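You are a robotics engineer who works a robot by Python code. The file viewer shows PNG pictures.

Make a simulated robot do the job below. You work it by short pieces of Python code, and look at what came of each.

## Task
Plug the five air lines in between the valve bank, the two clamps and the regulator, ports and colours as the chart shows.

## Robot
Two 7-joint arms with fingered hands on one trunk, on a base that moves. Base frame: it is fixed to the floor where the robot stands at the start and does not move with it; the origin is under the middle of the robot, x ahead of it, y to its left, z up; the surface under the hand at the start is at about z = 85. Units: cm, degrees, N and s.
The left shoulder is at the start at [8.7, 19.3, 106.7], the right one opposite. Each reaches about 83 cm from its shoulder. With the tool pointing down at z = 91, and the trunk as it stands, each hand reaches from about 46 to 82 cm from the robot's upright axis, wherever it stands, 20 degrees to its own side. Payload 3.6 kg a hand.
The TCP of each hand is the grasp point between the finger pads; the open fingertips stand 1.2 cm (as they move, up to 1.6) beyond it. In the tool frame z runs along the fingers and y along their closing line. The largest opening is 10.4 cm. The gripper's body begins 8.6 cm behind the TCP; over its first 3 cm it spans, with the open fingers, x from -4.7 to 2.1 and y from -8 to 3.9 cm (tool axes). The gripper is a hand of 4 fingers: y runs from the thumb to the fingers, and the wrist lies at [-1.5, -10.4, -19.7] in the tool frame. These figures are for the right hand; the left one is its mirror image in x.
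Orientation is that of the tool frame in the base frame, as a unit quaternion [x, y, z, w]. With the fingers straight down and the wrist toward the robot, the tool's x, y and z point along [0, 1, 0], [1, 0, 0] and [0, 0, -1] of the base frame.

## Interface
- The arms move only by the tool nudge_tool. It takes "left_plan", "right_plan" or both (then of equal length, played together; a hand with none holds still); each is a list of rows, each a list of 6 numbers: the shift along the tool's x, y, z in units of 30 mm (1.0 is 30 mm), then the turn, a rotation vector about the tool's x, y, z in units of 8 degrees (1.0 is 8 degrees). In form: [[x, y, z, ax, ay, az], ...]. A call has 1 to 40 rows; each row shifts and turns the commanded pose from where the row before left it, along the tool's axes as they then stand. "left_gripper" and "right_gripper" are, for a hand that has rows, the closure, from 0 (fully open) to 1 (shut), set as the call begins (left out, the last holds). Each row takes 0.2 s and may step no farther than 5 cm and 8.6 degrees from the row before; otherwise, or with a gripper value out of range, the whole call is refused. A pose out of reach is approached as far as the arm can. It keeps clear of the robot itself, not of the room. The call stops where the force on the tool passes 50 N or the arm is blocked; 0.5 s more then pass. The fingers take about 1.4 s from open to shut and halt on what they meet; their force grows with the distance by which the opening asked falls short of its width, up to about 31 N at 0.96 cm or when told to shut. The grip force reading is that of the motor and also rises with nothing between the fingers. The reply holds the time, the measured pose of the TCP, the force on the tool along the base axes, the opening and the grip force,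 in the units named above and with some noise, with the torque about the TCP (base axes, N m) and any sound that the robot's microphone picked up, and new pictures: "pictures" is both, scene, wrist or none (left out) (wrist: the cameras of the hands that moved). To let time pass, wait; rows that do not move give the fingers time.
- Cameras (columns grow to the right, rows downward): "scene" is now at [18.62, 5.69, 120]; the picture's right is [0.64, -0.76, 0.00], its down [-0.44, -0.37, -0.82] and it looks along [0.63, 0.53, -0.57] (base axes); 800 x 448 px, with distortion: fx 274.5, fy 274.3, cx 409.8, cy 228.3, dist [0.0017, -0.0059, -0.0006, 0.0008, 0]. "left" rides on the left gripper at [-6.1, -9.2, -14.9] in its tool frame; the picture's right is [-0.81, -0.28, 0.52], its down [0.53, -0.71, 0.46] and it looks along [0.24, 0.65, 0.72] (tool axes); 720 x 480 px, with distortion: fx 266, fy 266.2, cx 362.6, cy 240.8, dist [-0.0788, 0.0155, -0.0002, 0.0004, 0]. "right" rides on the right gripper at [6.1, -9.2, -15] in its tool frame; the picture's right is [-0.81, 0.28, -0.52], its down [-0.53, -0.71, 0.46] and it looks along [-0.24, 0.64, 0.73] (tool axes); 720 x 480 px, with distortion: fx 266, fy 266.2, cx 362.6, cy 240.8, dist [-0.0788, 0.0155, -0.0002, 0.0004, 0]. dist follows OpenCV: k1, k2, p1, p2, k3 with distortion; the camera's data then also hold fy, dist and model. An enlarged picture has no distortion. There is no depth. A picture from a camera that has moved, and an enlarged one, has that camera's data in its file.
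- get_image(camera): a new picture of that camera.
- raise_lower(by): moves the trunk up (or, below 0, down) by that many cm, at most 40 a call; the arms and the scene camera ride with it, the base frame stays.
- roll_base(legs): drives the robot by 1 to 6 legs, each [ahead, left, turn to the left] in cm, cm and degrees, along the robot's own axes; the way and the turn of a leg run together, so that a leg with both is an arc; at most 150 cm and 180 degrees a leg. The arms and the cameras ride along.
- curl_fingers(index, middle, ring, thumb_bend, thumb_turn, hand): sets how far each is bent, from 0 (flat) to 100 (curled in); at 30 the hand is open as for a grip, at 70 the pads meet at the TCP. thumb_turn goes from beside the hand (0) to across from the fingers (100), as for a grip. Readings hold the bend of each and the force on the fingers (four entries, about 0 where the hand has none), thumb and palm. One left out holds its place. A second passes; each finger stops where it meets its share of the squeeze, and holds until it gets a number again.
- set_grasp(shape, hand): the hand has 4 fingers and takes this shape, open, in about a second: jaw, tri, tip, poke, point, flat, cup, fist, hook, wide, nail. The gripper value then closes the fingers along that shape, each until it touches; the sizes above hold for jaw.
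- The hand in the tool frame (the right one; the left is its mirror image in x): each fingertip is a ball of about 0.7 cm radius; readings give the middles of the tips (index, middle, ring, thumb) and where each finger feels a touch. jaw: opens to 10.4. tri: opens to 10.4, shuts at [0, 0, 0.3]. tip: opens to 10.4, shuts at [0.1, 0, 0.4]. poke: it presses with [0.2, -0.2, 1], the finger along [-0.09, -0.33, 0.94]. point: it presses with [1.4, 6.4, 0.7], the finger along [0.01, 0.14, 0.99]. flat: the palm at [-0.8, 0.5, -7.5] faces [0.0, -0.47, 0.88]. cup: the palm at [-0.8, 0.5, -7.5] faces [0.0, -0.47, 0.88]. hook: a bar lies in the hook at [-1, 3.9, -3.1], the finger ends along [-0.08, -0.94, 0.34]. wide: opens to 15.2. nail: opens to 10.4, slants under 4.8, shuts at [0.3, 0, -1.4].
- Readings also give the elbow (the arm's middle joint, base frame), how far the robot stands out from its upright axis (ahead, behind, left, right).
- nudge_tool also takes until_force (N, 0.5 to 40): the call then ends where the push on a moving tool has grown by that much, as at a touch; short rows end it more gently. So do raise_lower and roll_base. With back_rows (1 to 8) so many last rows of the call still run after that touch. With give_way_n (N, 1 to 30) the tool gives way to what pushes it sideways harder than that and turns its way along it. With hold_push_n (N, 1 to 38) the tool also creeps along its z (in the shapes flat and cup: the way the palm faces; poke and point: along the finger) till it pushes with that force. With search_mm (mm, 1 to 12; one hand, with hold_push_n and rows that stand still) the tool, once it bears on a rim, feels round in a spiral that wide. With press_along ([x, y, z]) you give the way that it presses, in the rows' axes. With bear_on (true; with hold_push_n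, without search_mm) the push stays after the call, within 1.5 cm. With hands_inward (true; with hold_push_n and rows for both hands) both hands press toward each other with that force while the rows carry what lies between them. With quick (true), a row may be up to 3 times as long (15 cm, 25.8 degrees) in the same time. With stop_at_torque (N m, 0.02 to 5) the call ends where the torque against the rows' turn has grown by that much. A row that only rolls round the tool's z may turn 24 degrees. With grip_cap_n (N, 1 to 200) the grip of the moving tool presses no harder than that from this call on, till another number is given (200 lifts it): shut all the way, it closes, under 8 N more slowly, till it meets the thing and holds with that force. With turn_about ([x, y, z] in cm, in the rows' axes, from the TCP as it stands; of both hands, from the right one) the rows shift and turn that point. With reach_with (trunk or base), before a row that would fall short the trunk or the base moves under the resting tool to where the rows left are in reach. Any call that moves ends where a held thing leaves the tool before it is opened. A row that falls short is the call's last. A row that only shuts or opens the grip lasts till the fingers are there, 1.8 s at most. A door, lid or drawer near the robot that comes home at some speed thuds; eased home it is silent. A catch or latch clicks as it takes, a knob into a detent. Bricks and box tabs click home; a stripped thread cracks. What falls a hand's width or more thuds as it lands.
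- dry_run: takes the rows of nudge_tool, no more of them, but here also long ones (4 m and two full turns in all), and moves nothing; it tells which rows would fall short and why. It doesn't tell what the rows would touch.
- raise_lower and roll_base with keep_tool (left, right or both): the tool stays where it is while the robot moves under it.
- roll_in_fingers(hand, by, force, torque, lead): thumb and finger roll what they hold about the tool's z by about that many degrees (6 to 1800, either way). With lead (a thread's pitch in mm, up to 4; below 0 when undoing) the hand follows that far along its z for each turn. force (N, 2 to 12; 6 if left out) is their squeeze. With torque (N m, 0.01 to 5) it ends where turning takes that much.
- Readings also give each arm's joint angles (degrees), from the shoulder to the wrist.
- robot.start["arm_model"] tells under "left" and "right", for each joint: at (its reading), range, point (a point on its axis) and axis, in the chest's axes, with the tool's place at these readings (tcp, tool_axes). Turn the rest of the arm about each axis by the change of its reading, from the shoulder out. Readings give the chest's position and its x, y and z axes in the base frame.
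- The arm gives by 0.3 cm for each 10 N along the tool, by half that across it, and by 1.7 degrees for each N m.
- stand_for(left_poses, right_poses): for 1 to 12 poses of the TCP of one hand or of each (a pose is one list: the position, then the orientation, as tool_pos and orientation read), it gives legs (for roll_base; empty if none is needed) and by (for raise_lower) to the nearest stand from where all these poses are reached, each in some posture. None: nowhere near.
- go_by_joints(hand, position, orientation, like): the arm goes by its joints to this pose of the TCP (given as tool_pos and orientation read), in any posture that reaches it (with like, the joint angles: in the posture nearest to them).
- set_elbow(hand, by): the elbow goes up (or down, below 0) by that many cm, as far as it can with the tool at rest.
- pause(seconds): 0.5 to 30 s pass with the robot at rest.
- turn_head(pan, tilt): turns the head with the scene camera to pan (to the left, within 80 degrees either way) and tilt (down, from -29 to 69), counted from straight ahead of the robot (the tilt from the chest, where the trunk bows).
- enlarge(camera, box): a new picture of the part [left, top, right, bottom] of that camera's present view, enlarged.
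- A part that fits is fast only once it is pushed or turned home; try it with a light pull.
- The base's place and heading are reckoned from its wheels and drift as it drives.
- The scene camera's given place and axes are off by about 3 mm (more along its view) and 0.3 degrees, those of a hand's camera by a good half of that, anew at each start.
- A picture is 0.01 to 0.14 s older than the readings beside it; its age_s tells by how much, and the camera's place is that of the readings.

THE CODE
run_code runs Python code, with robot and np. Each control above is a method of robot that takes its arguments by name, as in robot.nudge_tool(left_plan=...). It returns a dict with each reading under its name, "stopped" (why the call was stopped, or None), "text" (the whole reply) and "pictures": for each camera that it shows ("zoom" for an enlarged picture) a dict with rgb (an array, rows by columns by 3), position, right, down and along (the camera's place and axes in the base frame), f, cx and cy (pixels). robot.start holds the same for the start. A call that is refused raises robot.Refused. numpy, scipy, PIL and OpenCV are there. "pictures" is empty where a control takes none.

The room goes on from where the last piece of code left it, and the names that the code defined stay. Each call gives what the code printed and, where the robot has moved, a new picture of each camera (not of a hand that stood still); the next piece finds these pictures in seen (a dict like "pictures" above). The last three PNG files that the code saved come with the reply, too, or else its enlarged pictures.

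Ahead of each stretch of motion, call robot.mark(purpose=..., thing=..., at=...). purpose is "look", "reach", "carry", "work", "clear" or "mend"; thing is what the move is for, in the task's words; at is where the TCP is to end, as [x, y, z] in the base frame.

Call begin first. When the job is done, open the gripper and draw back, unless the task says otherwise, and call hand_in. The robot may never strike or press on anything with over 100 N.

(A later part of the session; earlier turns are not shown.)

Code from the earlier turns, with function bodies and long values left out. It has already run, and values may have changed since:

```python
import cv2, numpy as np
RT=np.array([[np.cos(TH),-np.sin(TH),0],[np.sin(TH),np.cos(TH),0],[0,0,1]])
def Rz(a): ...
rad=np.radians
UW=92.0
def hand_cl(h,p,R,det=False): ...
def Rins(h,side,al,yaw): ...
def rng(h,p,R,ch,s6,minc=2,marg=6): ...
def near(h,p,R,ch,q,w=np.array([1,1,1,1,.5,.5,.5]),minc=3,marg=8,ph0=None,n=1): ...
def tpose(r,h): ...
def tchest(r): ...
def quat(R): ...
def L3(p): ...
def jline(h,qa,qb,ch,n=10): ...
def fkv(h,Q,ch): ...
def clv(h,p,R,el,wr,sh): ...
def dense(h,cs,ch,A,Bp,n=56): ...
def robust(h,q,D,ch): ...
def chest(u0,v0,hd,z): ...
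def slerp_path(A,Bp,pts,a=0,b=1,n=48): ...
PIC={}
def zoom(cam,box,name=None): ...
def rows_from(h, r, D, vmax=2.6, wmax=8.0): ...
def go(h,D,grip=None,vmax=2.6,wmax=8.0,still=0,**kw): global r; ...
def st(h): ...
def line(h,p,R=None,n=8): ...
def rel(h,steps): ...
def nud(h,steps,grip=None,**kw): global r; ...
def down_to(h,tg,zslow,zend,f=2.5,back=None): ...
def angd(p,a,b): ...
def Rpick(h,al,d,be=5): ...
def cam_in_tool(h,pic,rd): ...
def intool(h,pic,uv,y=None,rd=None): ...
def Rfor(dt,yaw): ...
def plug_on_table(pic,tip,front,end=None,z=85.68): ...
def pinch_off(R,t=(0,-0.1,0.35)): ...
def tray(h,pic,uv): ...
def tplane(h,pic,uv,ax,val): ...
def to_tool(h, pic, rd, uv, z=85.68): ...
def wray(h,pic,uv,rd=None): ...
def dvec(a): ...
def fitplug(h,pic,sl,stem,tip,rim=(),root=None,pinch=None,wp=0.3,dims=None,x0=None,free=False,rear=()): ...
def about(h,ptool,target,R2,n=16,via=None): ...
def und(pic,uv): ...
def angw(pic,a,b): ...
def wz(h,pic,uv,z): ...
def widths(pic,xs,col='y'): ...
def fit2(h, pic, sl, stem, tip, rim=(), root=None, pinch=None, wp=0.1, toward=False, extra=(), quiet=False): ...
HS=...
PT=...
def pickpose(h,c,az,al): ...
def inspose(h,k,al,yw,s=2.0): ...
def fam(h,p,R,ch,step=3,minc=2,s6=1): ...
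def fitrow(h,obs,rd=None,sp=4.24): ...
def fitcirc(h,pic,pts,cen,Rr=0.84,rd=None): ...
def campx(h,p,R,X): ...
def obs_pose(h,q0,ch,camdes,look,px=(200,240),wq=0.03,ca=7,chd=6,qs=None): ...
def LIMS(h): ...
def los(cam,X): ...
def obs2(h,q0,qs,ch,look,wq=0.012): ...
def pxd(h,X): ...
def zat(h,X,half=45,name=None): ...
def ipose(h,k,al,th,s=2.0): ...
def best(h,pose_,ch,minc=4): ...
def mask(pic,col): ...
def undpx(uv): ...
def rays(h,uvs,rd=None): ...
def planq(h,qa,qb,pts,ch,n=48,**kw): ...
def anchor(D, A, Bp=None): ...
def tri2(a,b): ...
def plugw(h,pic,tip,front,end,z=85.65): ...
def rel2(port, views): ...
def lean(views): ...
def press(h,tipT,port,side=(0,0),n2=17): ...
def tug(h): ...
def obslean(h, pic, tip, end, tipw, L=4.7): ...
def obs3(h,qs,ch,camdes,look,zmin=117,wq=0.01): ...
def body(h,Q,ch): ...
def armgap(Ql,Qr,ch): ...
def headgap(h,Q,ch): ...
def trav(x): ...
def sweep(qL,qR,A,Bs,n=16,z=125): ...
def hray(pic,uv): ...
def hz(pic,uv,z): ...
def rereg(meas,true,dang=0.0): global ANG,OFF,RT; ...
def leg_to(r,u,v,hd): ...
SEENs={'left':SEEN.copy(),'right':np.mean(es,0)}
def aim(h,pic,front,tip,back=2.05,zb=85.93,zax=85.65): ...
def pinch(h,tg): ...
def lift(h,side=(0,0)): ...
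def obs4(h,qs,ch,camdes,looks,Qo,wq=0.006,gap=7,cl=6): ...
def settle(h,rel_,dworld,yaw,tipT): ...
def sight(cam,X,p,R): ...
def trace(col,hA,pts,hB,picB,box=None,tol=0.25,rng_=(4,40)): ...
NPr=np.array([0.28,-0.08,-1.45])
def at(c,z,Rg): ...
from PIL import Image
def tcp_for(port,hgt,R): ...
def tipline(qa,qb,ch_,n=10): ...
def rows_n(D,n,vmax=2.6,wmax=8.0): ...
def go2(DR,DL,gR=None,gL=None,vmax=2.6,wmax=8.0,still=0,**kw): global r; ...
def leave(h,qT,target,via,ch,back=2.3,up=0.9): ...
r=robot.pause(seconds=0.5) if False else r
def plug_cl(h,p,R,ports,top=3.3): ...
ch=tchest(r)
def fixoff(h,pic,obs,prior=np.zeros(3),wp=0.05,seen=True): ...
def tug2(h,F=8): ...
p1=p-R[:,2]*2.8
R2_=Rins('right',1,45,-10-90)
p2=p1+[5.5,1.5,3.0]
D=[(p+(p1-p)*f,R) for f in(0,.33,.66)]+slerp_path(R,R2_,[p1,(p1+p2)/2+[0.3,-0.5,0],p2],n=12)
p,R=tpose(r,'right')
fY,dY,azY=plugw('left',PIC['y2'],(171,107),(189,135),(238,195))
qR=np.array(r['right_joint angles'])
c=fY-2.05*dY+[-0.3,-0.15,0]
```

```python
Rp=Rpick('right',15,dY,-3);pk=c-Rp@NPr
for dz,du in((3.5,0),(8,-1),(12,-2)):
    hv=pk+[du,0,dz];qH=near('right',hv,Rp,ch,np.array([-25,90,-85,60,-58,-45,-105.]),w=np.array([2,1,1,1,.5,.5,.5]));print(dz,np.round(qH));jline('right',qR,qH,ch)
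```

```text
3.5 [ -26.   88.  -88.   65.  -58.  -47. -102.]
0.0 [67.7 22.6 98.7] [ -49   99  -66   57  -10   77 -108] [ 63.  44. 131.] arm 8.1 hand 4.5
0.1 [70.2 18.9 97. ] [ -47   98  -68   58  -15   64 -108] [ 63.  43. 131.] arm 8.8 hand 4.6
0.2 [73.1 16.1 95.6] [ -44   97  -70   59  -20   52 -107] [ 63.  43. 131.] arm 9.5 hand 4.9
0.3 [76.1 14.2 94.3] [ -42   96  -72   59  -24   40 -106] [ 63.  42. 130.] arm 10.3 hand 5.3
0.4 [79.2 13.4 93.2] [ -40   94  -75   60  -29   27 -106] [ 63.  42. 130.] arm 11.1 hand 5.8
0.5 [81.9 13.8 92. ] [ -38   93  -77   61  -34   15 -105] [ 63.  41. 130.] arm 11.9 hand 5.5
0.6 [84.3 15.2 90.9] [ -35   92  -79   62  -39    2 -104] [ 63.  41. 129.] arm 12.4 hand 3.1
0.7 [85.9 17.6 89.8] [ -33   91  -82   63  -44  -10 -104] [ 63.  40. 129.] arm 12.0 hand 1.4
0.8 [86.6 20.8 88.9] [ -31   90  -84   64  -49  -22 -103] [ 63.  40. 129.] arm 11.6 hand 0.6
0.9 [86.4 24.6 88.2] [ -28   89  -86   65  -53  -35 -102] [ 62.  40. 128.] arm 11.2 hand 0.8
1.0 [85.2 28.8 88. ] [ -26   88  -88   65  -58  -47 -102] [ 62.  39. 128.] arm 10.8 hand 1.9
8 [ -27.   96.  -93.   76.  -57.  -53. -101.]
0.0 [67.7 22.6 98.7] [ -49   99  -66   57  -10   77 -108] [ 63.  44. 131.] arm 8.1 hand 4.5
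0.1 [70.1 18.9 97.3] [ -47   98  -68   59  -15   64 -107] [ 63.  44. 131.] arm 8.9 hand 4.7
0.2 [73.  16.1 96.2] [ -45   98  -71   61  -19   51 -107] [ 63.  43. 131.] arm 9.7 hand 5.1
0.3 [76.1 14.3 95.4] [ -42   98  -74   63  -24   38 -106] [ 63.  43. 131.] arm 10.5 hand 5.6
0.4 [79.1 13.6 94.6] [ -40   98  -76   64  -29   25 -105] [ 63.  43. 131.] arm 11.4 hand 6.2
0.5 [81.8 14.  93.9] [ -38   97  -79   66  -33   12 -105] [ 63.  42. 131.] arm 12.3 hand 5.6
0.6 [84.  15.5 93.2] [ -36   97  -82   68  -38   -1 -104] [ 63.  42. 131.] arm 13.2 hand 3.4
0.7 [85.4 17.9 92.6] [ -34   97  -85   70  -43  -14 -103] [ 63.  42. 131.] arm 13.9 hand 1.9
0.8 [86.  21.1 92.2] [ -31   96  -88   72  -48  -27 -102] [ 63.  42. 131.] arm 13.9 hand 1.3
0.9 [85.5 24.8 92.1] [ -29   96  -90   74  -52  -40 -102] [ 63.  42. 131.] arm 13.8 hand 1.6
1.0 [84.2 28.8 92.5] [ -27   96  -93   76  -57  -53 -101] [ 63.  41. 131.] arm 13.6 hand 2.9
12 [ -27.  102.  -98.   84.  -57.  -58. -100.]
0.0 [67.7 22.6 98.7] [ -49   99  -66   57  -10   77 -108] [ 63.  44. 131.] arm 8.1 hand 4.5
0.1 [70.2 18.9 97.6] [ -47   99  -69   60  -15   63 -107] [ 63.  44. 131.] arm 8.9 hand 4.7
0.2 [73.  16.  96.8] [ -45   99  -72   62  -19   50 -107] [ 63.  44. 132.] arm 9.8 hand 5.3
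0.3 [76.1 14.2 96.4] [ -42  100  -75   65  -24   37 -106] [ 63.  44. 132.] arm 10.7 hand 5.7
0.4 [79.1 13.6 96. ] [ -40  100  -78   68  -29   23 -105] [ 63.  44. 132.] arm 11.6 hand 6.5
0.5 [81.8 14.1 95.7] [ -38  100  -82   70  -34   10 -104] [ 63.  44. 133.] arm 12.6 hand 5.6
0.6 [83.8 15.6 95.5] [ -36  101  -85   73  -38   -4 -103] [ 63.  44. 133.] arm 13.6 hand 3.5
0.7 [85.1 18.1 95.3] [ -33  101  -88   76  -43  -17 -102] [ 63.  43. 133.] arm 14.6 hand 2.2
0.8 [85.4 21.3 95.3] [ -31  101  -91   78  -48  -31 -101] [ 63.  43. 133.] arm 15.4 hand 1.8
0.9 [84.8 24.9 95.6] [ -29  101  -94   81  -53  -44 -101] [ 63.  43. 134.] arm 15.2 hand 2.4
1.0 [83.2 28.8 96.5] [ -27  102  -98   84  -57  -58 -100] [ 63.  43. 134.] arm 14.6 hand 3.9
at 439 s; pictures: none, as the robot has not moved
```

```python
hv=pk+[0.0,0,3.0];qH=near('right',hv,Rp,ch,np.array([-25,90,-85,60,-58,-45,-105.]),w=np.array([2,1,1,1,.5,.5,.5]))
qm=qR+(np.array([-27,102,-98,84,-57,-58,-100.])-qR)*0.85;pm,Rm,*_=fkv('right',qm[None],ch)
pM=np.array([80.5,25,96.]);qM=near('right',pM,Rm[0],ch,qm,w=np.array([2,1,1,1,.5,.5,.5]));jline('right',qR,qM,ch)
D,Q=planq('right',qM,qH,[pM,[83.5,27.5,92],hv],ch,chd=2);D=anchor(D,(pM,Rm[0]),(hv,Rp));robust('right',qM,D,ch)
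```

```text
0.0 [67.7 22.6 98.7] [ -49   99  -66   57  -10   77 -108] [ 63.  44. 131.] arm 8.1 hand 4.5
0.1 [69.2 19.9 97.4] [ -47  100  -68   61  -13   65 -109] [ 63.  44. 131.] arm 9.1 hand 5.1
0.2 [71.  17.8 96.5] [ -45  100  -71   65  -16   53 -109] [ 63.  44. 132.] arm 10.2 hand 5.1
0.3 [72.9 16.4 95.7] [ -43  101  -73   68  -19   41 -110] [ 63.  44. 132.] arm 11.4 hand 5.5
0.4 [74.8 15.6 95.2] [ -41  102  -76   72  -22   29 -110] [ 63.  45. 133.] arm 12.5 hand 6.2
0.5 [76.6 15.6 94.8] [ -40  103  -78   76  -25   17 -111] [ 63.  45. 133.] arm 13.7 hand 6.9
0.6 [78.2 16.3 94.6] [ -38  104  -81   80  -28    5 -111] [ 63.  45. 134.] arm 14.9 hand 7.7
0.7 [79.4 17.6 94.5] [ -36  105  -84   84  -32   -7 -112] [ 63.  45. 134.] arm 15.4 hand 7.6
0.8 [80.3 19.6 94.7] [ -34  105  -86   88  -35  -19 -113] [ 63.  45. 135.] arm 14.8 hand 6.8
0.9 [80.6 22.1 95.2] [ -32  106  -89   91  -38  -31 -113] [ 63.  45. 135.] arm 14.0 hand 6.5
1.0 [80.5 25.  96. ] [ -30  107  -92   95  -41  -43 -114] [ 63.  45. 136.] arm 13.2 hand 6.7
  end [ -26   87  -88   64  -58  -47 -102] [ 62.  39. 127.] min arm 10.5 hand 1.9 maxerr [0. 0.]
  end [ -28   87  -85   64  -58  -47 -102] [ 62.  39. 127.] min arm 10.5 hand 1.9 maxerr [0. 0.]
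  end [ -21   87  -93   64  -58  -47 -102] [ 62.  39. 127.] min arm 10.5 hand 1.9 maxerr [0. 0.]
at 439 s; pictures: none, as the robot has not moved
```

```python
robot.mark(purpose='reach',thing='second yellow air line, free end',at=L3(pk))
r=robot.go_by_joints(hand='right',position=L3(pM),orientation=quat(Rm[0]),like=[float(a) for a in qM]);st('right')
if r['stopped'] is None and np.linalg.norm(r['right_contact_force'])<2.5:
    go('right',anchor(D,tpose(r,'right'),(hv,Rp)),vmax=2.2,still=1)
    zoom('right',[290,215,440,315],'pk')
```

```text
t 441.6 stop None | p [80.39 24.99 96.05] F [ 0.3 -0.2 -0.1] open 2.16 ff 0.1 [0.0, 0.1, 0.0, 0.0, 0.0, 0.1]
   idx [ 0.28  1.8  -1.41] thb [ 0.36 -1.9  -1.5 ] q [ -32  107  -90   95  -40  -44 -114] elb [ 63.  45. 136.]
t 443.6 stop None | p [85.06 28.86 87.5 ] F [-2.  -0.5 -0.7] open 2.16 ff 0.0 [0.0, 0.0, 0.0, 0.0, 0.1, 0.1]
   idx [ 0.28  1.8  -1.41] thb [ 0.36 -1.9  -1.5 ] q [ -28   87  -86   64  -59  -46 -101] elb [ 62.  39. 127.]
at 444 s; pictures: scene, right, 561_zoom.png
```

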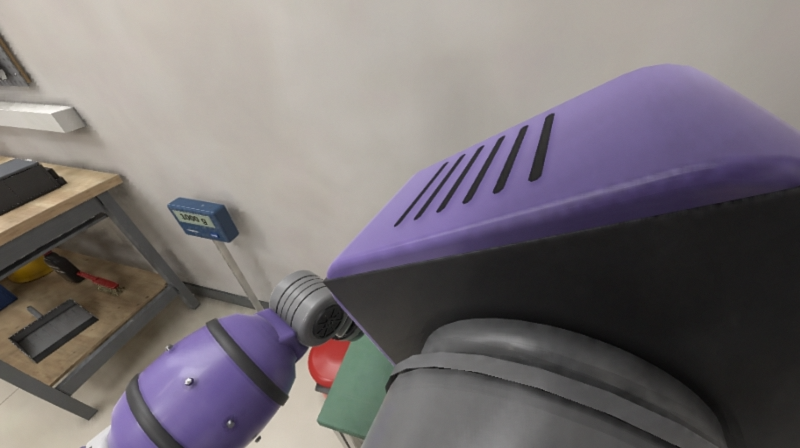

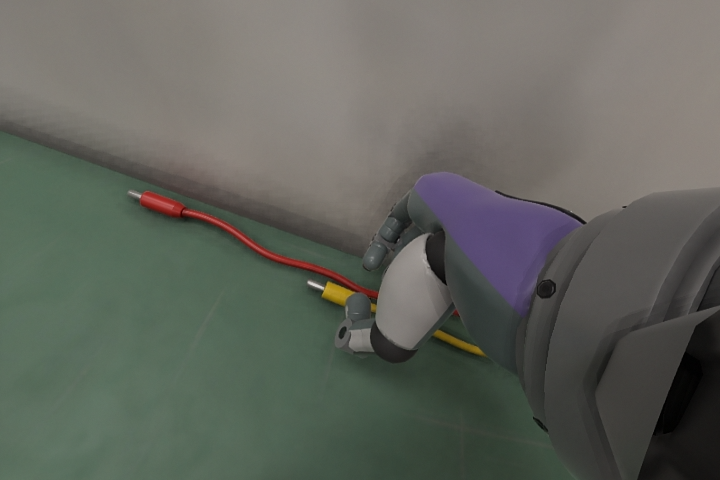

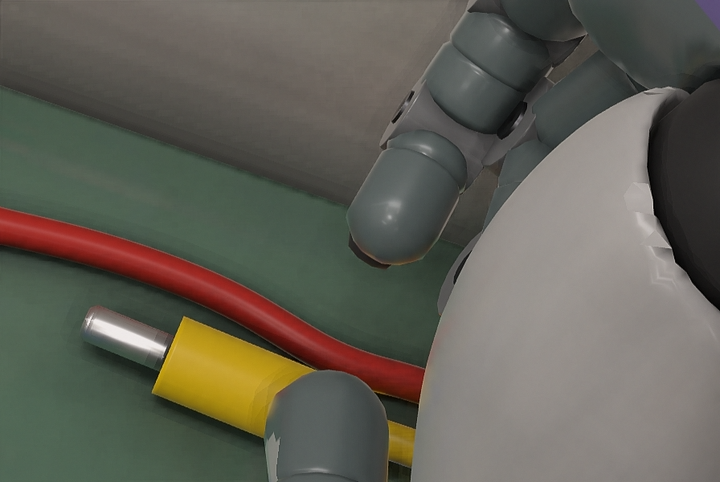

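```python
tg=aim('right',PIC['pk'],(168,355),(86,323),zb=85.95)
p,R=tpose(r,'right');so=R@SEENs['right']
for uv in((200,283),(260,315),(320,350),(380,374),(420,385)):
    o,w=wray('right',PIC['pk'],uv);o=o+so;print('red',o+w*(85.3-o[2])/w[2])
for uv in((5,88),(345,203)): print('edge',wz('right',PIC['pk'],uv,85))
print('balls',p+R@np.array(r['right_fingertips'][0]),p+R@np.array(r['right_fingertips'][3]),UW)
zoom('right',[110,170,230,250],'red')
```

```text
front [85.35 31.01 85.65] az 86.9 len 1.36 TCP [85.4  29.05 84.48] shift [ 0.33  0.19 -3.02]
red [87.03 30.87 85.3 ]
red [86.82 29.76 85.3 ]
red [86.55 28.64 85.3 ]
red [86.49 27.56 85.3 ]
red [86.53 26.85 85.3 ]
edge [89.94 35.42 85.  ]
edge [90.07 28.89 85.  ]
balls [86.78 28.63 89.02] [83.1  28.99 88.95] 92.0
at 444 s; pictures: 563_zoom.png
```

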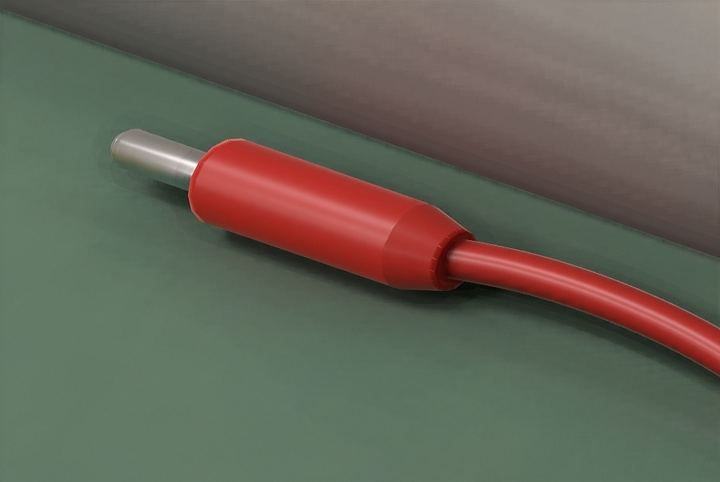

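```python
robot.mark(purpose='reach',thing='second yellow air line, free end',at=L3(tg+[-2,0,0]))
nud('right',[[0,0.05,-0.9],[0,0.05,-1.1],[-0.15,0,-0.55],[-0.6,0,0],[-0.8,0,0],[-0.7,0,0],[0,0,0]])
zoom('right',[290,215,440,315],'pk')
```

```text
t 445.0 stop None | p [83.02 28.97 84.84] F [0.3 0.9 0.6] open 2.16 ff 0.0 [0.1, 0.0, 0.1, 0.0, 0.0, 0.0]
   idx [ 0.28  1.8  -1.41] thb [ 0.36 -1.9  -1.5 ] q [ -27   84  -85   66  -56  -47 -108] elb [ 62.  38. 126.]
at 445 s; pictures: scene, right, 565_zoom.png
```

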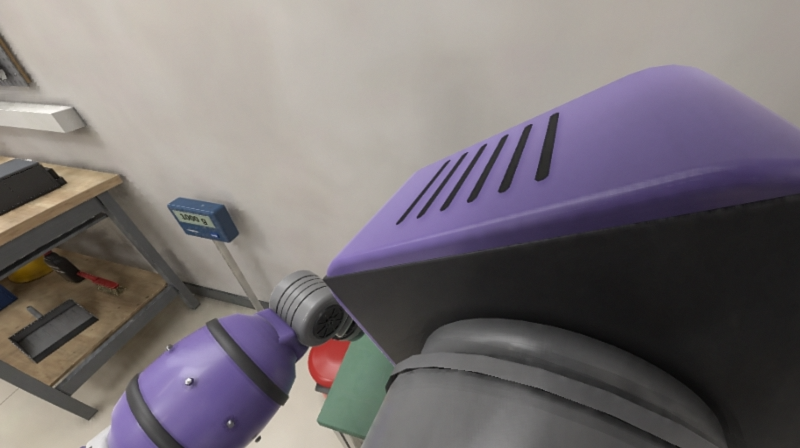

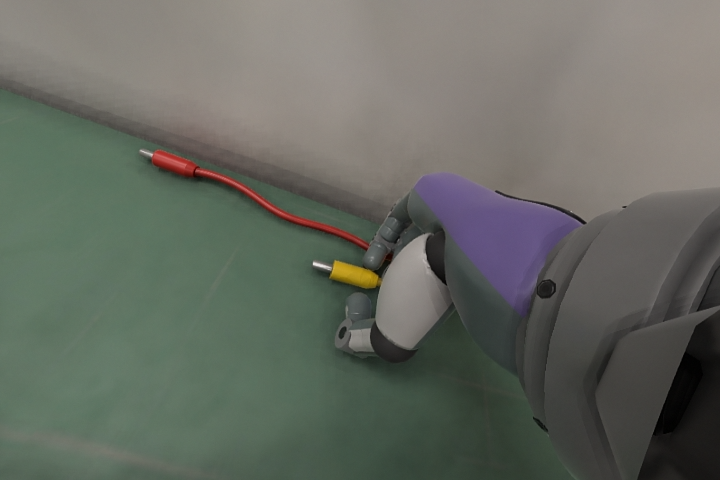

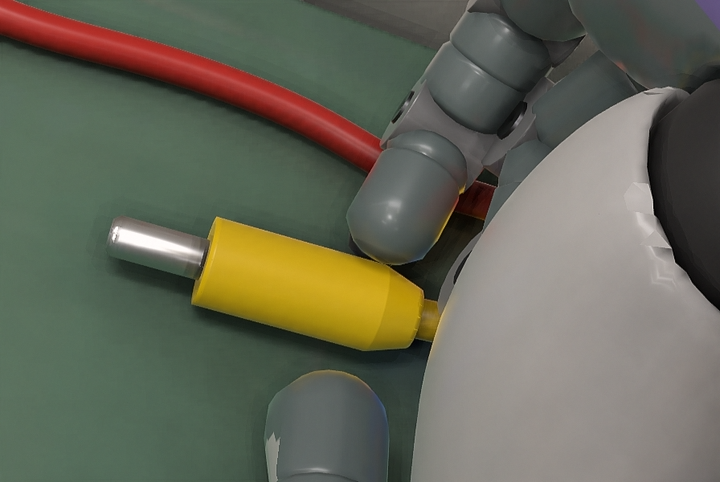

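```python
tg=aim('right',PIC['pk'],(205,261),(112,238),zb=85.93)
p,R=tpose(r,'right');print('tool x az',np.degrees(np.arctan2(R[1,0],R[0,0])),'y az',np.degrees(np.arctan2(R[1,1],R[0,1])))
```

```text
front [83.36 31.13 85.65] az 96.1 len 1.33 TCP [83.75 29.19 84.46] shift [ 0.72  0.21 -0.38]
tool x az 85.78658507873497 y az -4.977624044093143
at 445 s; pictures: none, as the robot has not moved
```

```python
bm=np.array([0.28,-0.08,-1.45]);cb=tg+R@bm;Rn=Rz(np.array(rad(10.0)))@R
D=about('right',bm,cb,Rn,8,via=(p+R@bm)*0.4+cb*0.6+[0,0,0.12]);robust('right',np.array(r['right_joint angles']),D,ch)
go('right',D,vmax=0.4,wmax=4,still=1)
p,R=tpose(r,'right');print(p+R@bm,cb)
nud('right',[[0,0,0]]*5,grip=1.0,grip_cap_n=8);print(r['right_touch']);zoom('right',[290,230,410,330],'hold')
```

```text
end [ -27   80  -86   55  -66  -50 -104] [ 61.  37. 124.] min arm 7.9 hand 0.7 maxerr [0. 0.]
  end [ -27   80  -86   55  -66  -50 -104] [ 61.  37. 124.] min arm 7.9 hand 0.7 maxerr [0. 0.]
  end [ -25   80  -88   55  -65  -51 -104] [ 61.  37. 124.] min arm 7.9 hand 0.7 maxerr [0. 0.]
t 446.6 stop None | p [83.7  29.14 84.52] F [ 0.6 -0.6  1.7] open 2.16 ff 0.1 [0.0, 0.1, 0.0, 0.0, 0.8, 0.1]
   idx [ 0.28  1.8  -1.41] thb [ 0.36 -1.9  -1.5 ] q [ -27   80  -86   55  -66  -50 -104] elb [ 61.  37. 124.]
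[83.56 29.02 85.99] [83.58 29.1  85.93]
t 448.4 stop None | p [83.72 29.18 84.56] F [0.8 0.6 2.5] open 0.71 ff 8.2 [6.9, 0.1, 0.1, 0.0, 6.7, 0.0]
   idx [ 0.32  1.02 -1.41] thb [ 0.21 -1.24 -1.6 ] q [ -27   80  -86   56  -66  -51 -104] elb [ 61.  37. 124.]
[[0.33, 0.56, -1.14], None, None, [0.29, -0.68, -1.24]]
at 448 s; pictures: scene, right, 569_zoom.png
```

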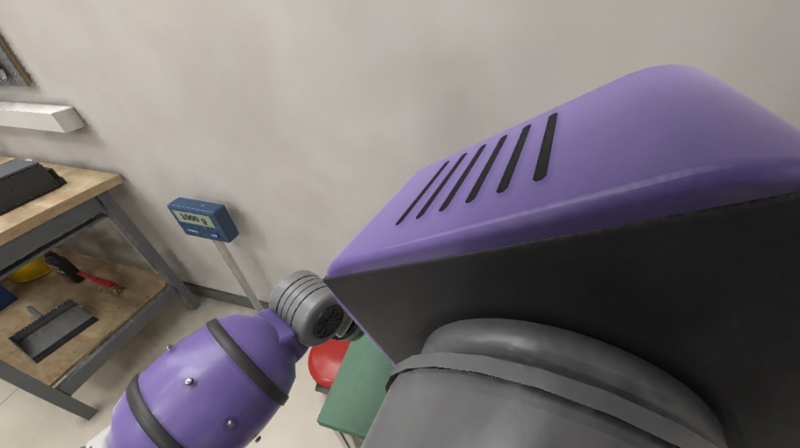

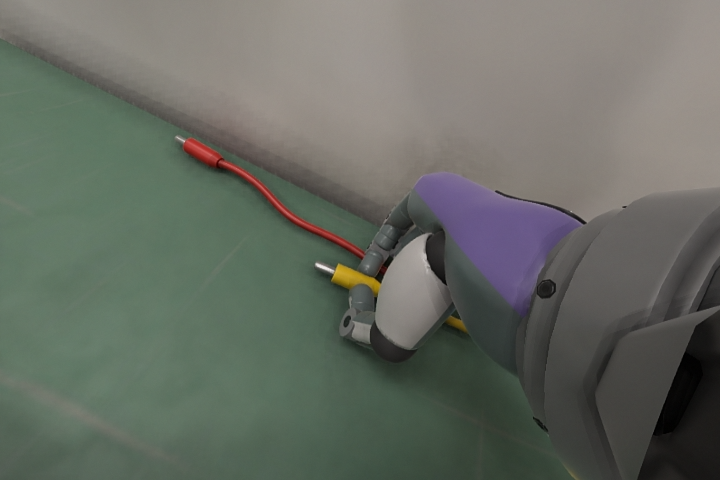

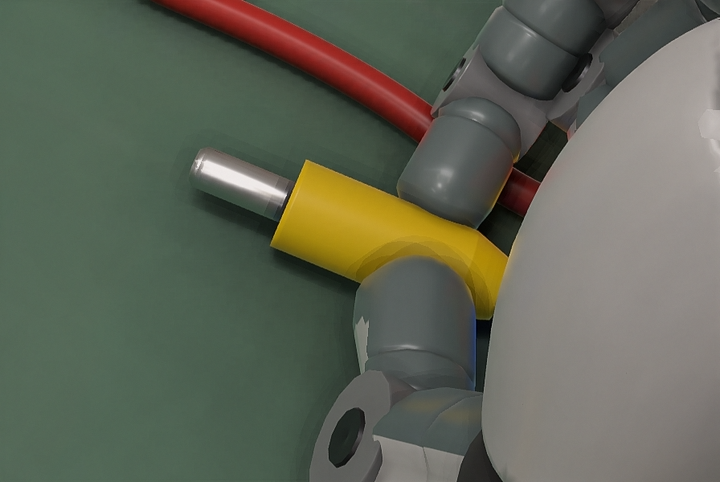

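```python
robot.mark(purpose='carry',thing='second yellow air line, free end to bank port 1',at=L3(PT['1']+[-1,0,5]))
lift('right',(-1.0,-0.5));zoom('right',[290,230,410,330],'hold')
```

```text
t 450.1 stop None | p [82.59 28.7  87.86] F [-0.4 -0.1 -0.5] open 0.49 ff 19.9 [18.5, 0.1, 0.1, 0.0, 18.1, 0.0]
   idx [ 0.34  0.9  -1.28] thb [ 0.24 -1.2  -1.49] q [ -31   86  -87   66  -62  -56 -106] elb [ 62.  39. 127.]
[[0.24, 0.45, -1.05], None, None, [0.33, -0.6, -1.09]]
at 450 s; pictures: scene, right, 572_zoom.png
```

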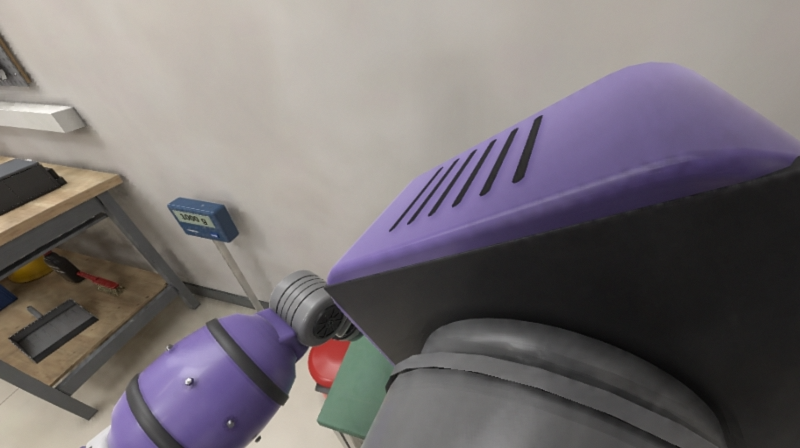

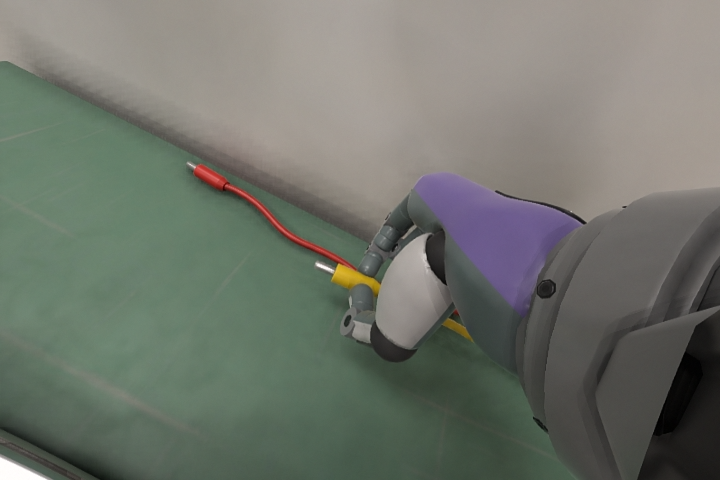

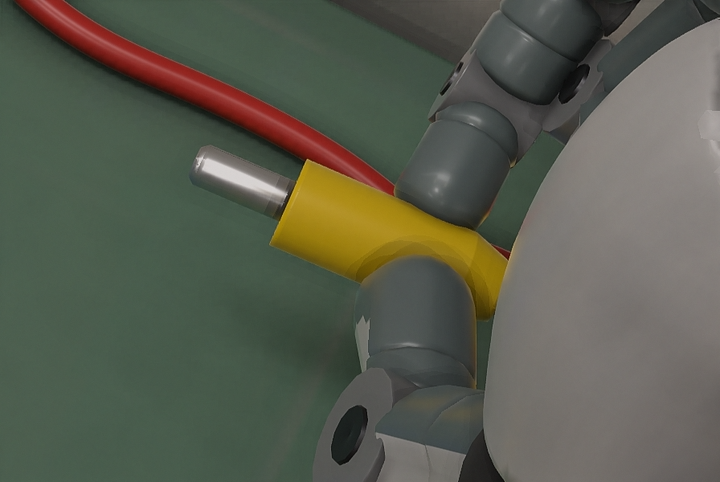

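```python
args=('right',PIC['hold'],[(310,160),(350,177),(392,196),(275,247),(315,263),(355,280)],[(215,147),(255,163),(290,178),(202,188),(240,204),(274,218)],(197,164))
C1,d1=fit2(*args,rim=[(304,161),(288,201),(271,243)],pinch=(0.45,0,-0.9),toward=True)
C2,d2=fit2(*args,rim=[(304,161),(288,201),(271,243)],pinch=(0.45,0,-0.9),toward=False)
d=(d1+d2)/2;d/=np.linalg.norm(d);C=(C1+C2)/2;tipT=C+1.44*d;print(d,tipT)
P1=PT['1']+[-0.3,-0.2,0];qR=np.array(r['right_joint angles']);p,R=tpose(r,'right');ch=tchest(r)
for th in(15,20,25):
    R1=Rfor(d,th-90);pI=tcp_for(P1,1.5,R1);qI=near('right',pI,R1,ch,np.array([-15,95,-55,80,-73,98,-88.]));print(th,np.round(qI),np.round(hand_cl('right',pI-[0,0,2.95],R1,True),1)[:11],plug_cl('right',pI-[0,0,2.95],R1,['2']))
R1=Rfor(d,20-90);pI=tcp_for(P1,1.5,R1);qI=near('right',pI,R1,ch,np.array([-15,95,-55,80,-73,98,-88.]))
qm=qR+(qI-qR)*0.72;pm,Rm,*_=fkv('right',qm[None],ch)
pB2=np.array([69,32.5,101.5]);qB2=near('right',pB2,Rm[0],ch,qm,w=np.array([2,1,1,1,.5,.5,.5]));tipline(qR,qB2,ch)
```

```text
front [ 2.28  0.08 -0.41] d [ 0.97 -0.03  0.22] alpha 12.8 yaw -1.5 rms 0.015 | world dir [-0.11  0.99  0.04] tip [82.28 32.22 88.9 ]
front [ 2.26  0.12 -0.35] d [0.95 0.03 0.3 ] alpha 17.6 yaw 1.5 rms 0.014 | world dir [-0.05  1.   -0.04] tip [82.41 32.23 88.72]
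[ 0.96 -0.    0.26] [ 3.66  0.1  -0.  ]
15 [-13.  93. -52.  75. -64. 101. -89.] [5.  7.3 7.  9.3 6.7 4.2 1.7 1.6 2.2 2.8 3. ] 0.4913463868632274
20 [-11.  93. -52.  79. -69. 100. -87.] [4.1 6.2 6.5 8.2 5.9 4.6 1.9 1.6 2.6 3.1 3. ] 0.7633343548464567
25 [-12.  94. -51.  83. -73. 100. -85.] [3.2 5.1 6.  7.  5.1 5.  2.2 1.6 2.9 3.4 3. ] 1.037917760896649
[ -31   86  -87   66  -62  -56 -106] [82.7 28.9 88. ] tip [82.4 32.4 89. ] 10.4 4.3
[ -29   89  -86   68  -61  -45 -106] [83.7 28.4 87.6] tip [83.9 32.  88.2] 11.5 3.1
[ -27   93  -84   70  -59  -33 -106] [84.1 27.9 87.5] tip [84.8 31.5 87.8] 12.6 2.6
[ -26   96  -82   72  -58  -22 -106] [83.9 27.7 87.7] tip [84.9 31.2 87.7] 13.8 2.7
[ -24   99  -81   75  -57  -10 -106] [83.  27.6 88.4] tip [84.4 31.  87.9] 14.1 3.4
[ -22  102  -79   77  -55    2 -106] [81.6 27.8 89.4] tip [83.2 30.9 88.6] 13.5 4.7
[ -21  105  -77   79  -54   13 -106] [79.6 28.2 90.8] tip [81.5 31.1 89.7] 13.1 6.2
[ -19  108  -76   81  -53   25 -106] [77.3 28.9 92.7] tip [79.3 31.6 91.2] 12.7 6.6
[ -17  112  -74   84  -52   36 -106] [74.7 29.9 95.2] tip [76.7 32.2 93.2] 12.5 5.9
[ -15  115  -72   86  -50   48 -106] [71.9 31.1 98.1] tip [73.9 33.1 95.8] 12.5 6.8
[ -14  118  -70   88  -49   60 -106] [ 69.   32.5 101.5] tip [70.9 34.2 98.8] 12.6 8.3
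at 450 s; pictures: none, as the robot has not moved
```

```python
go('right',[(p+np.array([-1.5,0.5,4.5])*f,R) for f in np.linspace(0,1,5)],vmax=2.4)
qR=np.array(r['right_joint angles'])
r=robot.go_by_joints(hand='right',position=L3(pB2),orientation=quat(Rm[0]),like=[float(a) for a in qB2]);st('right');print(r['right_touch'])
qR=np.array(r['right_joint angles']);p,R=tpose(r,'right')
D,Q=planq('right',qR,qI,[p,[64,34,101],pI],ch);D=anchor(D,(p,R),(pI,R1));robust('right',qR,D,ch)
for i in range(0,49,8): print(np.round(Q[i]),'tip',np.round(D[i][0]+D[i][1]@tipT,1),'cam',np.round(D[i][0]+D[i][1]@HS[0,:3]),'wr',np.round(D[i][0]+D[i][1]@HS[3,:3]),'%.1f'%plug_cl('right',*D[i],['2']))
```

```text
t 451.0 stop None | p [81.29 29.01 92.34] F [ 0.5 -0.2  0.1] open 0.49 ff 20.1 [18.8, 0.0, 0.0, 0.0, 18.2, 0.0]
   idx [ 0.34  0.9  -1.28] thb [ 0.24 -1.2  -1.49] q [ -34   94  -90   78  -59  -63 -107] elb [ 63.  41. 131.]
t 454.4 stop None | p [ 69.09  32.6  101.57] F [-0.1  1.3 -0.6] open 0.49 ff 19.5 [18.6, 0.0, 0.1, 0.1, 18.8, 0.0]
   idx [ 0.42  0.91 -1.42] thb [ 0.24 -1.2  -1.49] q [ -17  119  -69   88  -47   58 -107] elb [ 61.  48. 142.]
[[0.19, 0.45, -1.1], None, None, [0.29, -0.78, -1.12]]
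  end [-33  95 -34  79 -66  98 -88] [ 63.  44. 130.] min arm 12.4 hand 3.7 maxerr [0. 0.]
  end [-21  94 -44  79 -68  99 -87] [ 63.  43. 130.] min arm 12.3 hand 3.7 maxerr [0. 0.]
  end [-65 108 -21  79 -49  85 -96] [ 63.  51. 131.] min arm 12.4 hand 3.7 maxerr [0. 0.]
[ -17.  119.  -69.   88.  -47.   58. -107.] tip [71.  34.3 98.9] cam [ 79.  48. 110.] wr [ 77.  45. 118.] 9.0
[ -16.  116.  -66.   87.  -50.   67. -104.] tip [69.2 34.7 98.7] cam [ 78.  49. 108.] wr [ 77.  46. 116.] 8.9
[ -15.  113.  -63.   86.  -54.   74. -101.] tip [67.3 34.9 98.3] cam [ 77.  49. 106.] wr [ 77.  48. 115.] 7.8
[-14. 109. -60.  85. -57.  82. -97.] tip [65.6 34.9 97.8] cam [ 76.  49. 104.] wr [ 77.  48. 113.] 6.6
[-13. 105. -58.  83. -61.  89. -94.] tip [64.  34.7 97. ] cam [ 75.  49. 102.] wr [ 76.  49. 110.] 5.3
[-12.  99. -55.  81. -64.  95. -91.] tip [62.6 34.4 95.7] cam [74. 49. 99.] wr [ 75.  50. 107.] 3.6
[-11.  93. -52.  79. -69. 100. -87.] tip [61.4 34.1 94.1] cam [73. 49. 96.] wr [ 74.  50. 104.] 1.8
at 455 s; pictures: scene, right
```

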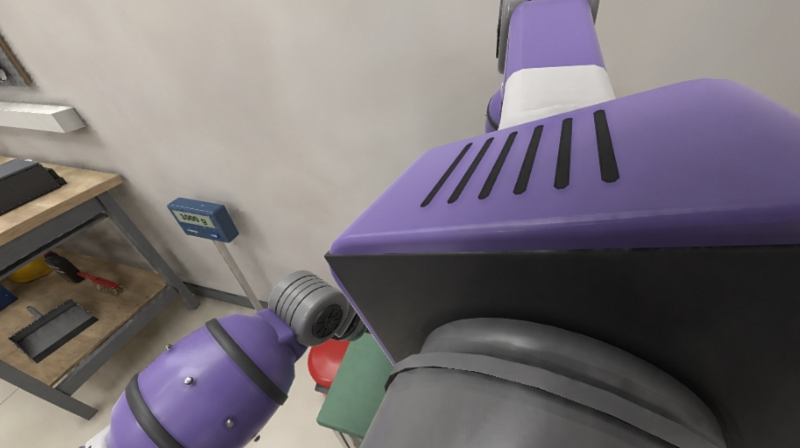

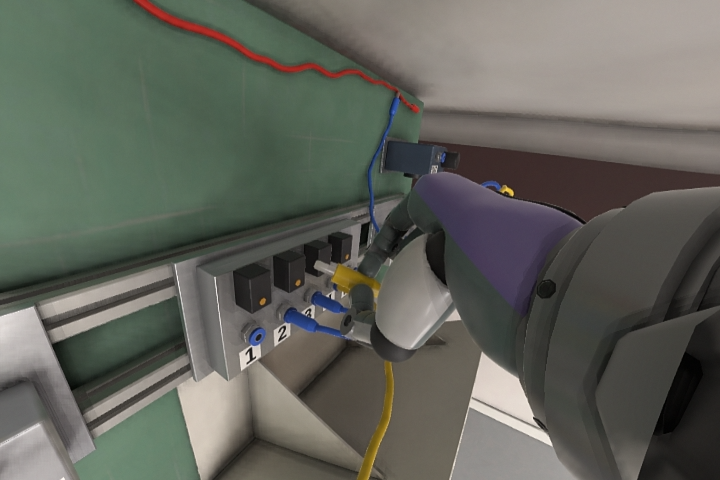

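```python
pz=zoom('right',[365,80,485,185],'far');rfar=r;Image.fromarray(pz['rgb']).save('/tmp/far.png')
robot.mark(purpose='carry',thing='second yellow air line, free end to bank port 1',at=L3(pI))
go('right',D,vmax=2.0,wmax=7,still=1);print(r['right_touch'])
a=zat('left',PT['1']+[0,0,2.5],45,'o3');b=zoom('right',[255,215,390,305],'p3')
Image.fromarray(a['rgb']).save('/tmp/o3.png');Image.fromarray(b['rgb']).save('/tmp/p3.png')
```

```text
t 457.0 stop None | p [60.36 33.69 97.66] F [ 0.2  0.3 -0.1] open 0.5 ff 19.8 [19.0, 0.0, 0.0, 0.0, 19.0, 0.0]
   idx [ 0.42  0.91 -1.42] thb [ 0.24 -1.2  -1.49] q [-33  95 -34  79 -66  99 -88] elb [ 63.  44. 130.]
[[0.18, 0.52, -1.12], None, None, [0.25, -0.75, -1.03]]
at 457 s; pictures: scene, right, far.png, o3.png, p3.png
```

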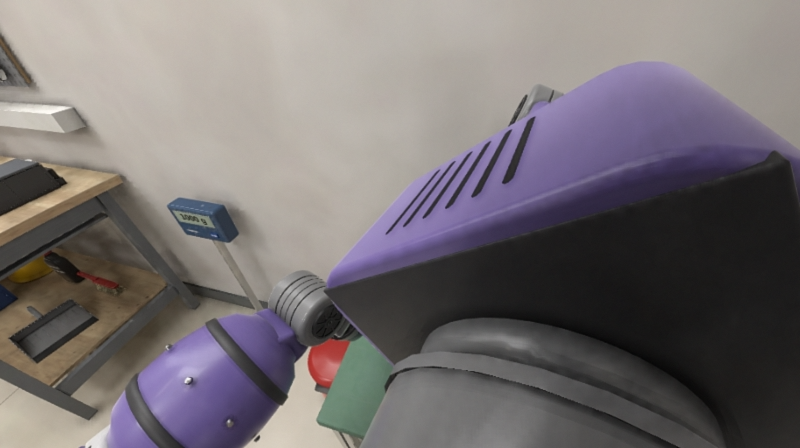

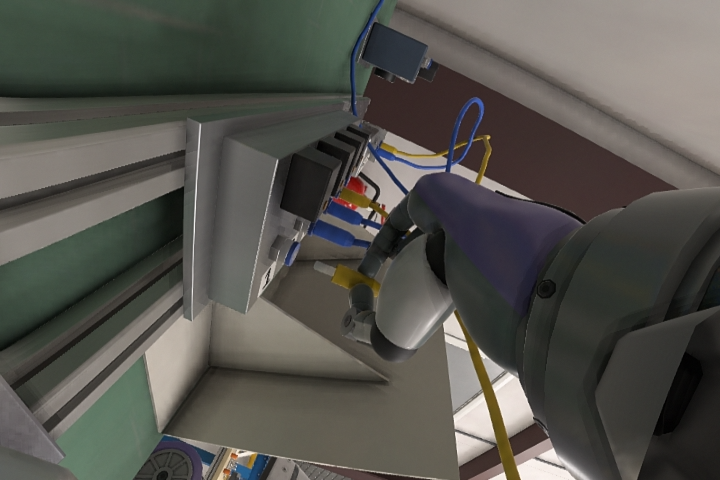

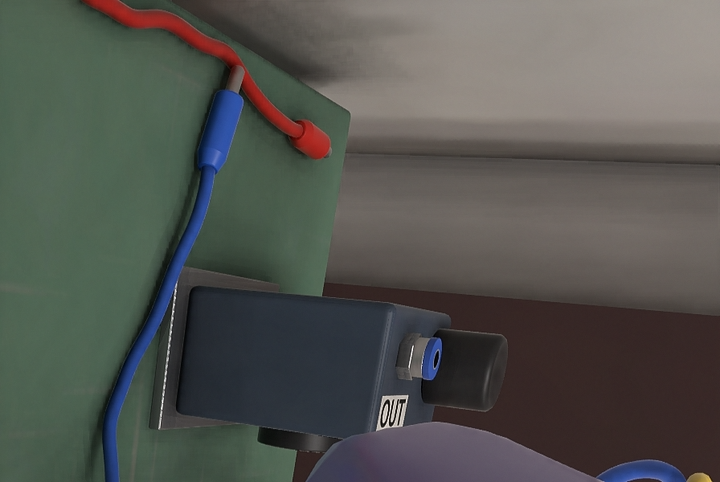

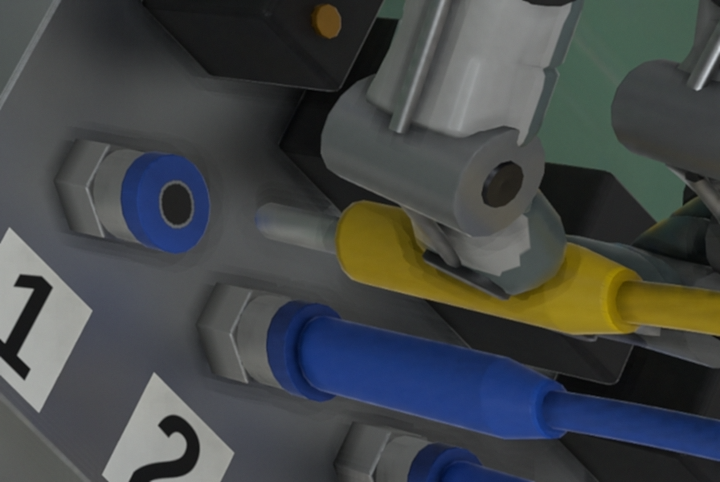

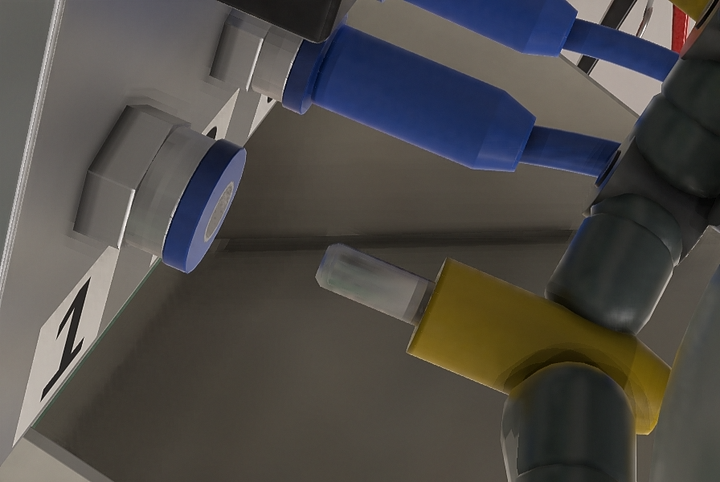

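```python
rl=rel2(PT['1'],[('right',PIC['p3'],(220,211),[(324,265),(428,307)]),('left',PIC['o3'],(176,204),[(263,217),(355,240)])])
dw=lean([('right',PIC['p3'],(324,265),(662,402)),('left',PIC['o3'],(263,217),(626,303))])
obslean('left',PIC['o3'],(263,217),(626,303),PT['1']+rl[0])
p,R=tpose(r,'right');print('model',p+R@tipT-PT['1'],R@d)
```

```text
rel [-0.01  0.13  1.43] miss 0.03
  rel [-0.06  0.05  2.76] miss 0.03
  planes meet at 67 deg; side leans [np.float64(1.2), np.float64(-3.1)] [[-0.78  0.63  0.02]
 [-0.88 -0.47 -0.05]]
  dir [ 0.03  0.06 -1.  ]
obs dir [ 0.05  0.01 -1.  ]
model [-0.38 -0.37  1.5 ] [-0.  0. -1.]
at 457 s; pictures: none, as the robot has not moved
```

```python
port,d=settle('right',rl[0],[0.04,0.04,-1],20-90,tipT)
zat('left',PT['1']+[0,0,2],36,'o3');zoom('right',[255,215,390,305],'p3')
```

```text
t 457.9 stop None | p [60.69 33.85 96.75] F [ 0.2 -0.3  0.1] open 0.5 ff 20.4 [19.4, 0.1, 0.0, 0.0, 19.1, 0.0]
   idx [ 0.42  0.91 -1.42] thb [ 0.24 -1.2  -1.49] q [-30  87 -28  74 -75 108 -88] elb [ 63.  41. 127.]
port [61.29 33.8  92.7 ] tip [0.18 0.16 0.48]
at 458 s; pictures: scene, right, 583_zoom.png, 584_zoom.png
```

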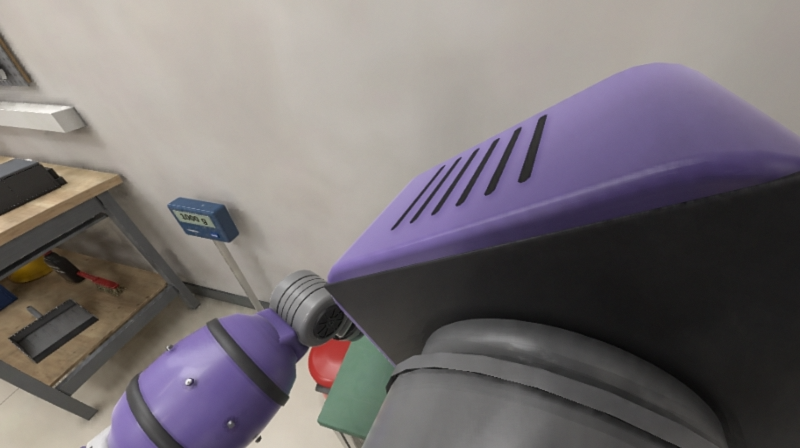

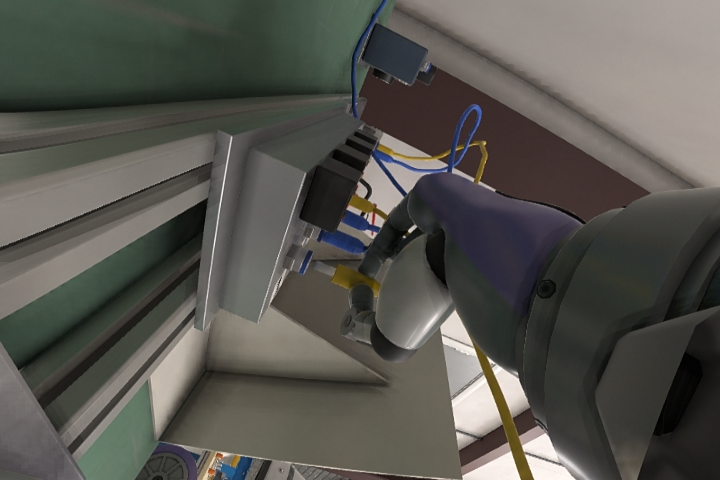

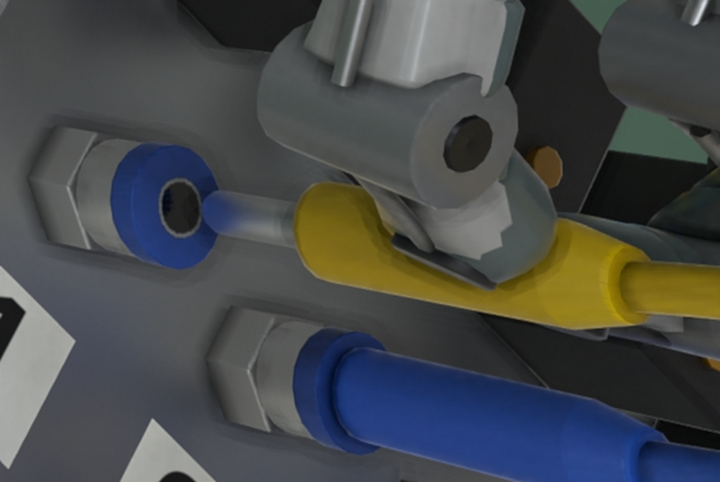

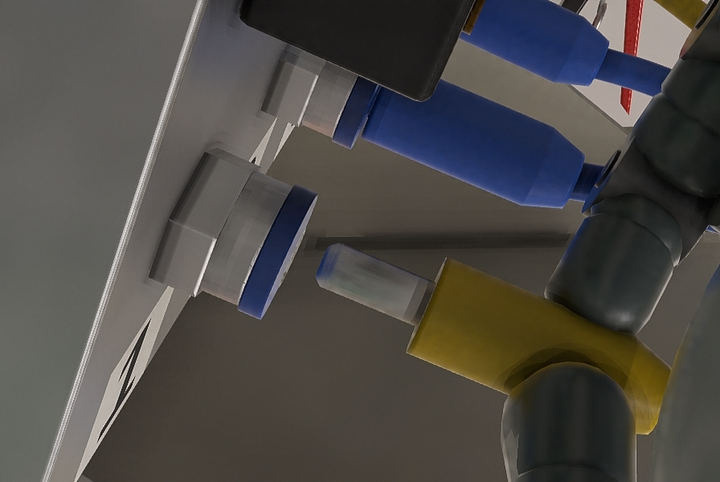

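```python
rl=rel2(PT['1'],[('right',PIC['p3'],(290,256),[(324,265)]),('left',PIC['o3'],(180,207),[(209,211)])])
p,R=tpose(r,'right');port=p+R@tipT-rl[0]
robot.mark(purpose='work',thing='second yellow air line into bank port 1',at=L3(p-[0,0,1.8]))
hd_=press('right',tipT,port,side=-rl[0][:2])
zat('left',PT['1']+[0,0,2],36,'o3')
```

```text
rel [ 0.04 -0.02  0.39] miss 0.07
t 459.7 stop None | p [60.5  33.75 95.82] F [ 1.2 -0.2  3. ] open 0.5 ff 20.4 [20.5, 0.0, 0.0, 0.1, 19.2, 0.1]
   idx [ 0.42  0.91 -1.42] thb [ 0.23 -1.22 -1.49] q [-28  84 -28  72 -78 110 -87] elb [ 62.  41. 126.]
depth 0.54 [-0.15 -0.13]
t 463.6 stop None | p [60.55 33.77 94.03] F [-1.5  2.7 14.6] open 0.43 ff 20.1 [20.8, 0.1, 0.1, 0.0, 21.8, 0.0]
   idx [ 0.42  0.91 -1.42] thb [-0.12 -1.21 -1.51] q [-22  78 -28  68 -84 113 -88] elb [ 61.  40. 123.]
heard snap [[0.11, 0.45, -0.86], None, None, [0.01, -0.7, -1.09]]
depth 2.33 [-0.08 -0.13]
at 464 s; pictures: scene, right, 588_zoom.png
```

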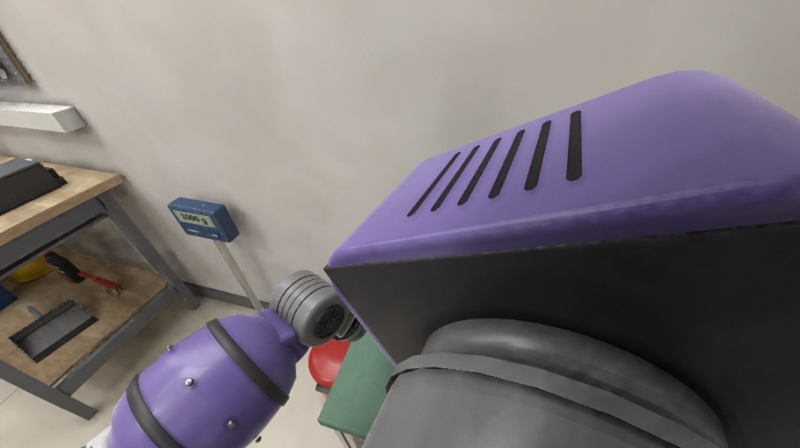

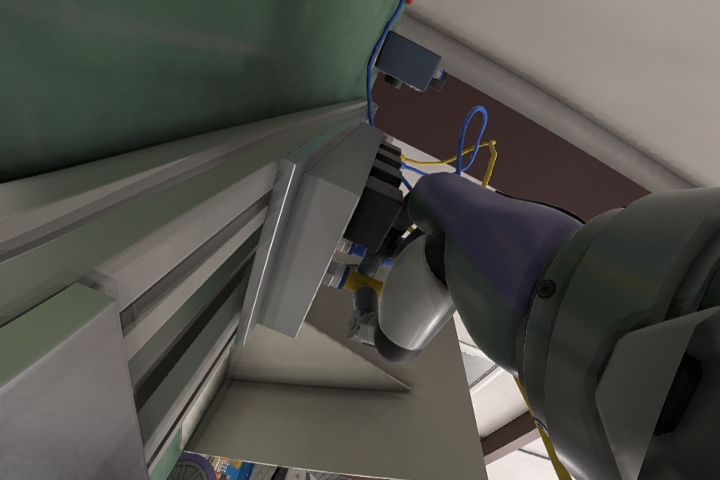

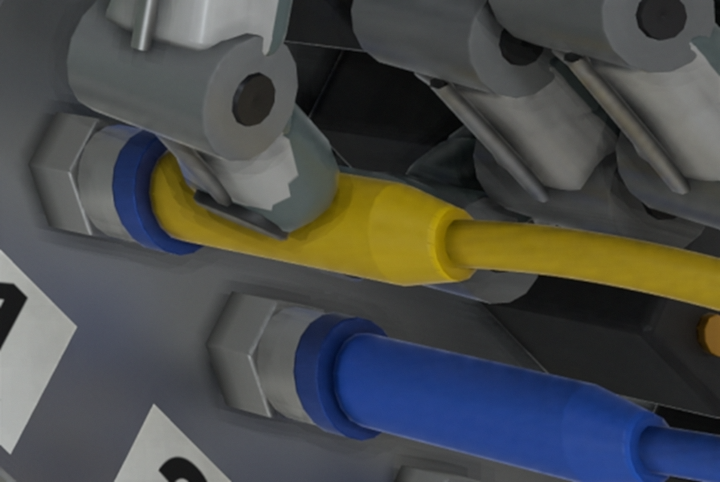

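```python
print(tug2('right',7));zat('left',PT['1']+[0,0,2],36,'o3')
```

```text
t 464.3 stop None | p [60.53 33.83 94.17] F [-0.5  1.5 -0.7] open 0.46 ff 19.9 [20.3, 0.0, 0.1, 0.0, 21.9, 0.0]
   idx [ 0.42  0.91 -1.42] thb [-0.05 -1.19 -1.54] q [-23  79 -28  69 -83 113 -87] elb [ 62.  40. 124.]
t 465.5 stop stopped in row 3 (right hand): the force on the tool changed by as much as was asked; the commanded pose now lies on the row's line, as far along as the tool got | p [60.5  33.73 94.32] F [-0.2 -0.2 -1.3] open 0.46 ff 20.0 [21.3, 0.1, 0.0, 0.0, 20.5, 0.1]
   idx [ 0.42  0.91 -1.42] thb [ 0.13 -1.21 -1.48] q [-23  79 -28  69 -83 113 -87] elb [ 62.  41. 124.]
heard None
stopped in row 3 (right hand): the force on the tool changed by as much as was asked; the commanded pose now lies on the row's line, as far along as the tool got
at 465 s; pictures: scene, 592_zoom.png
```

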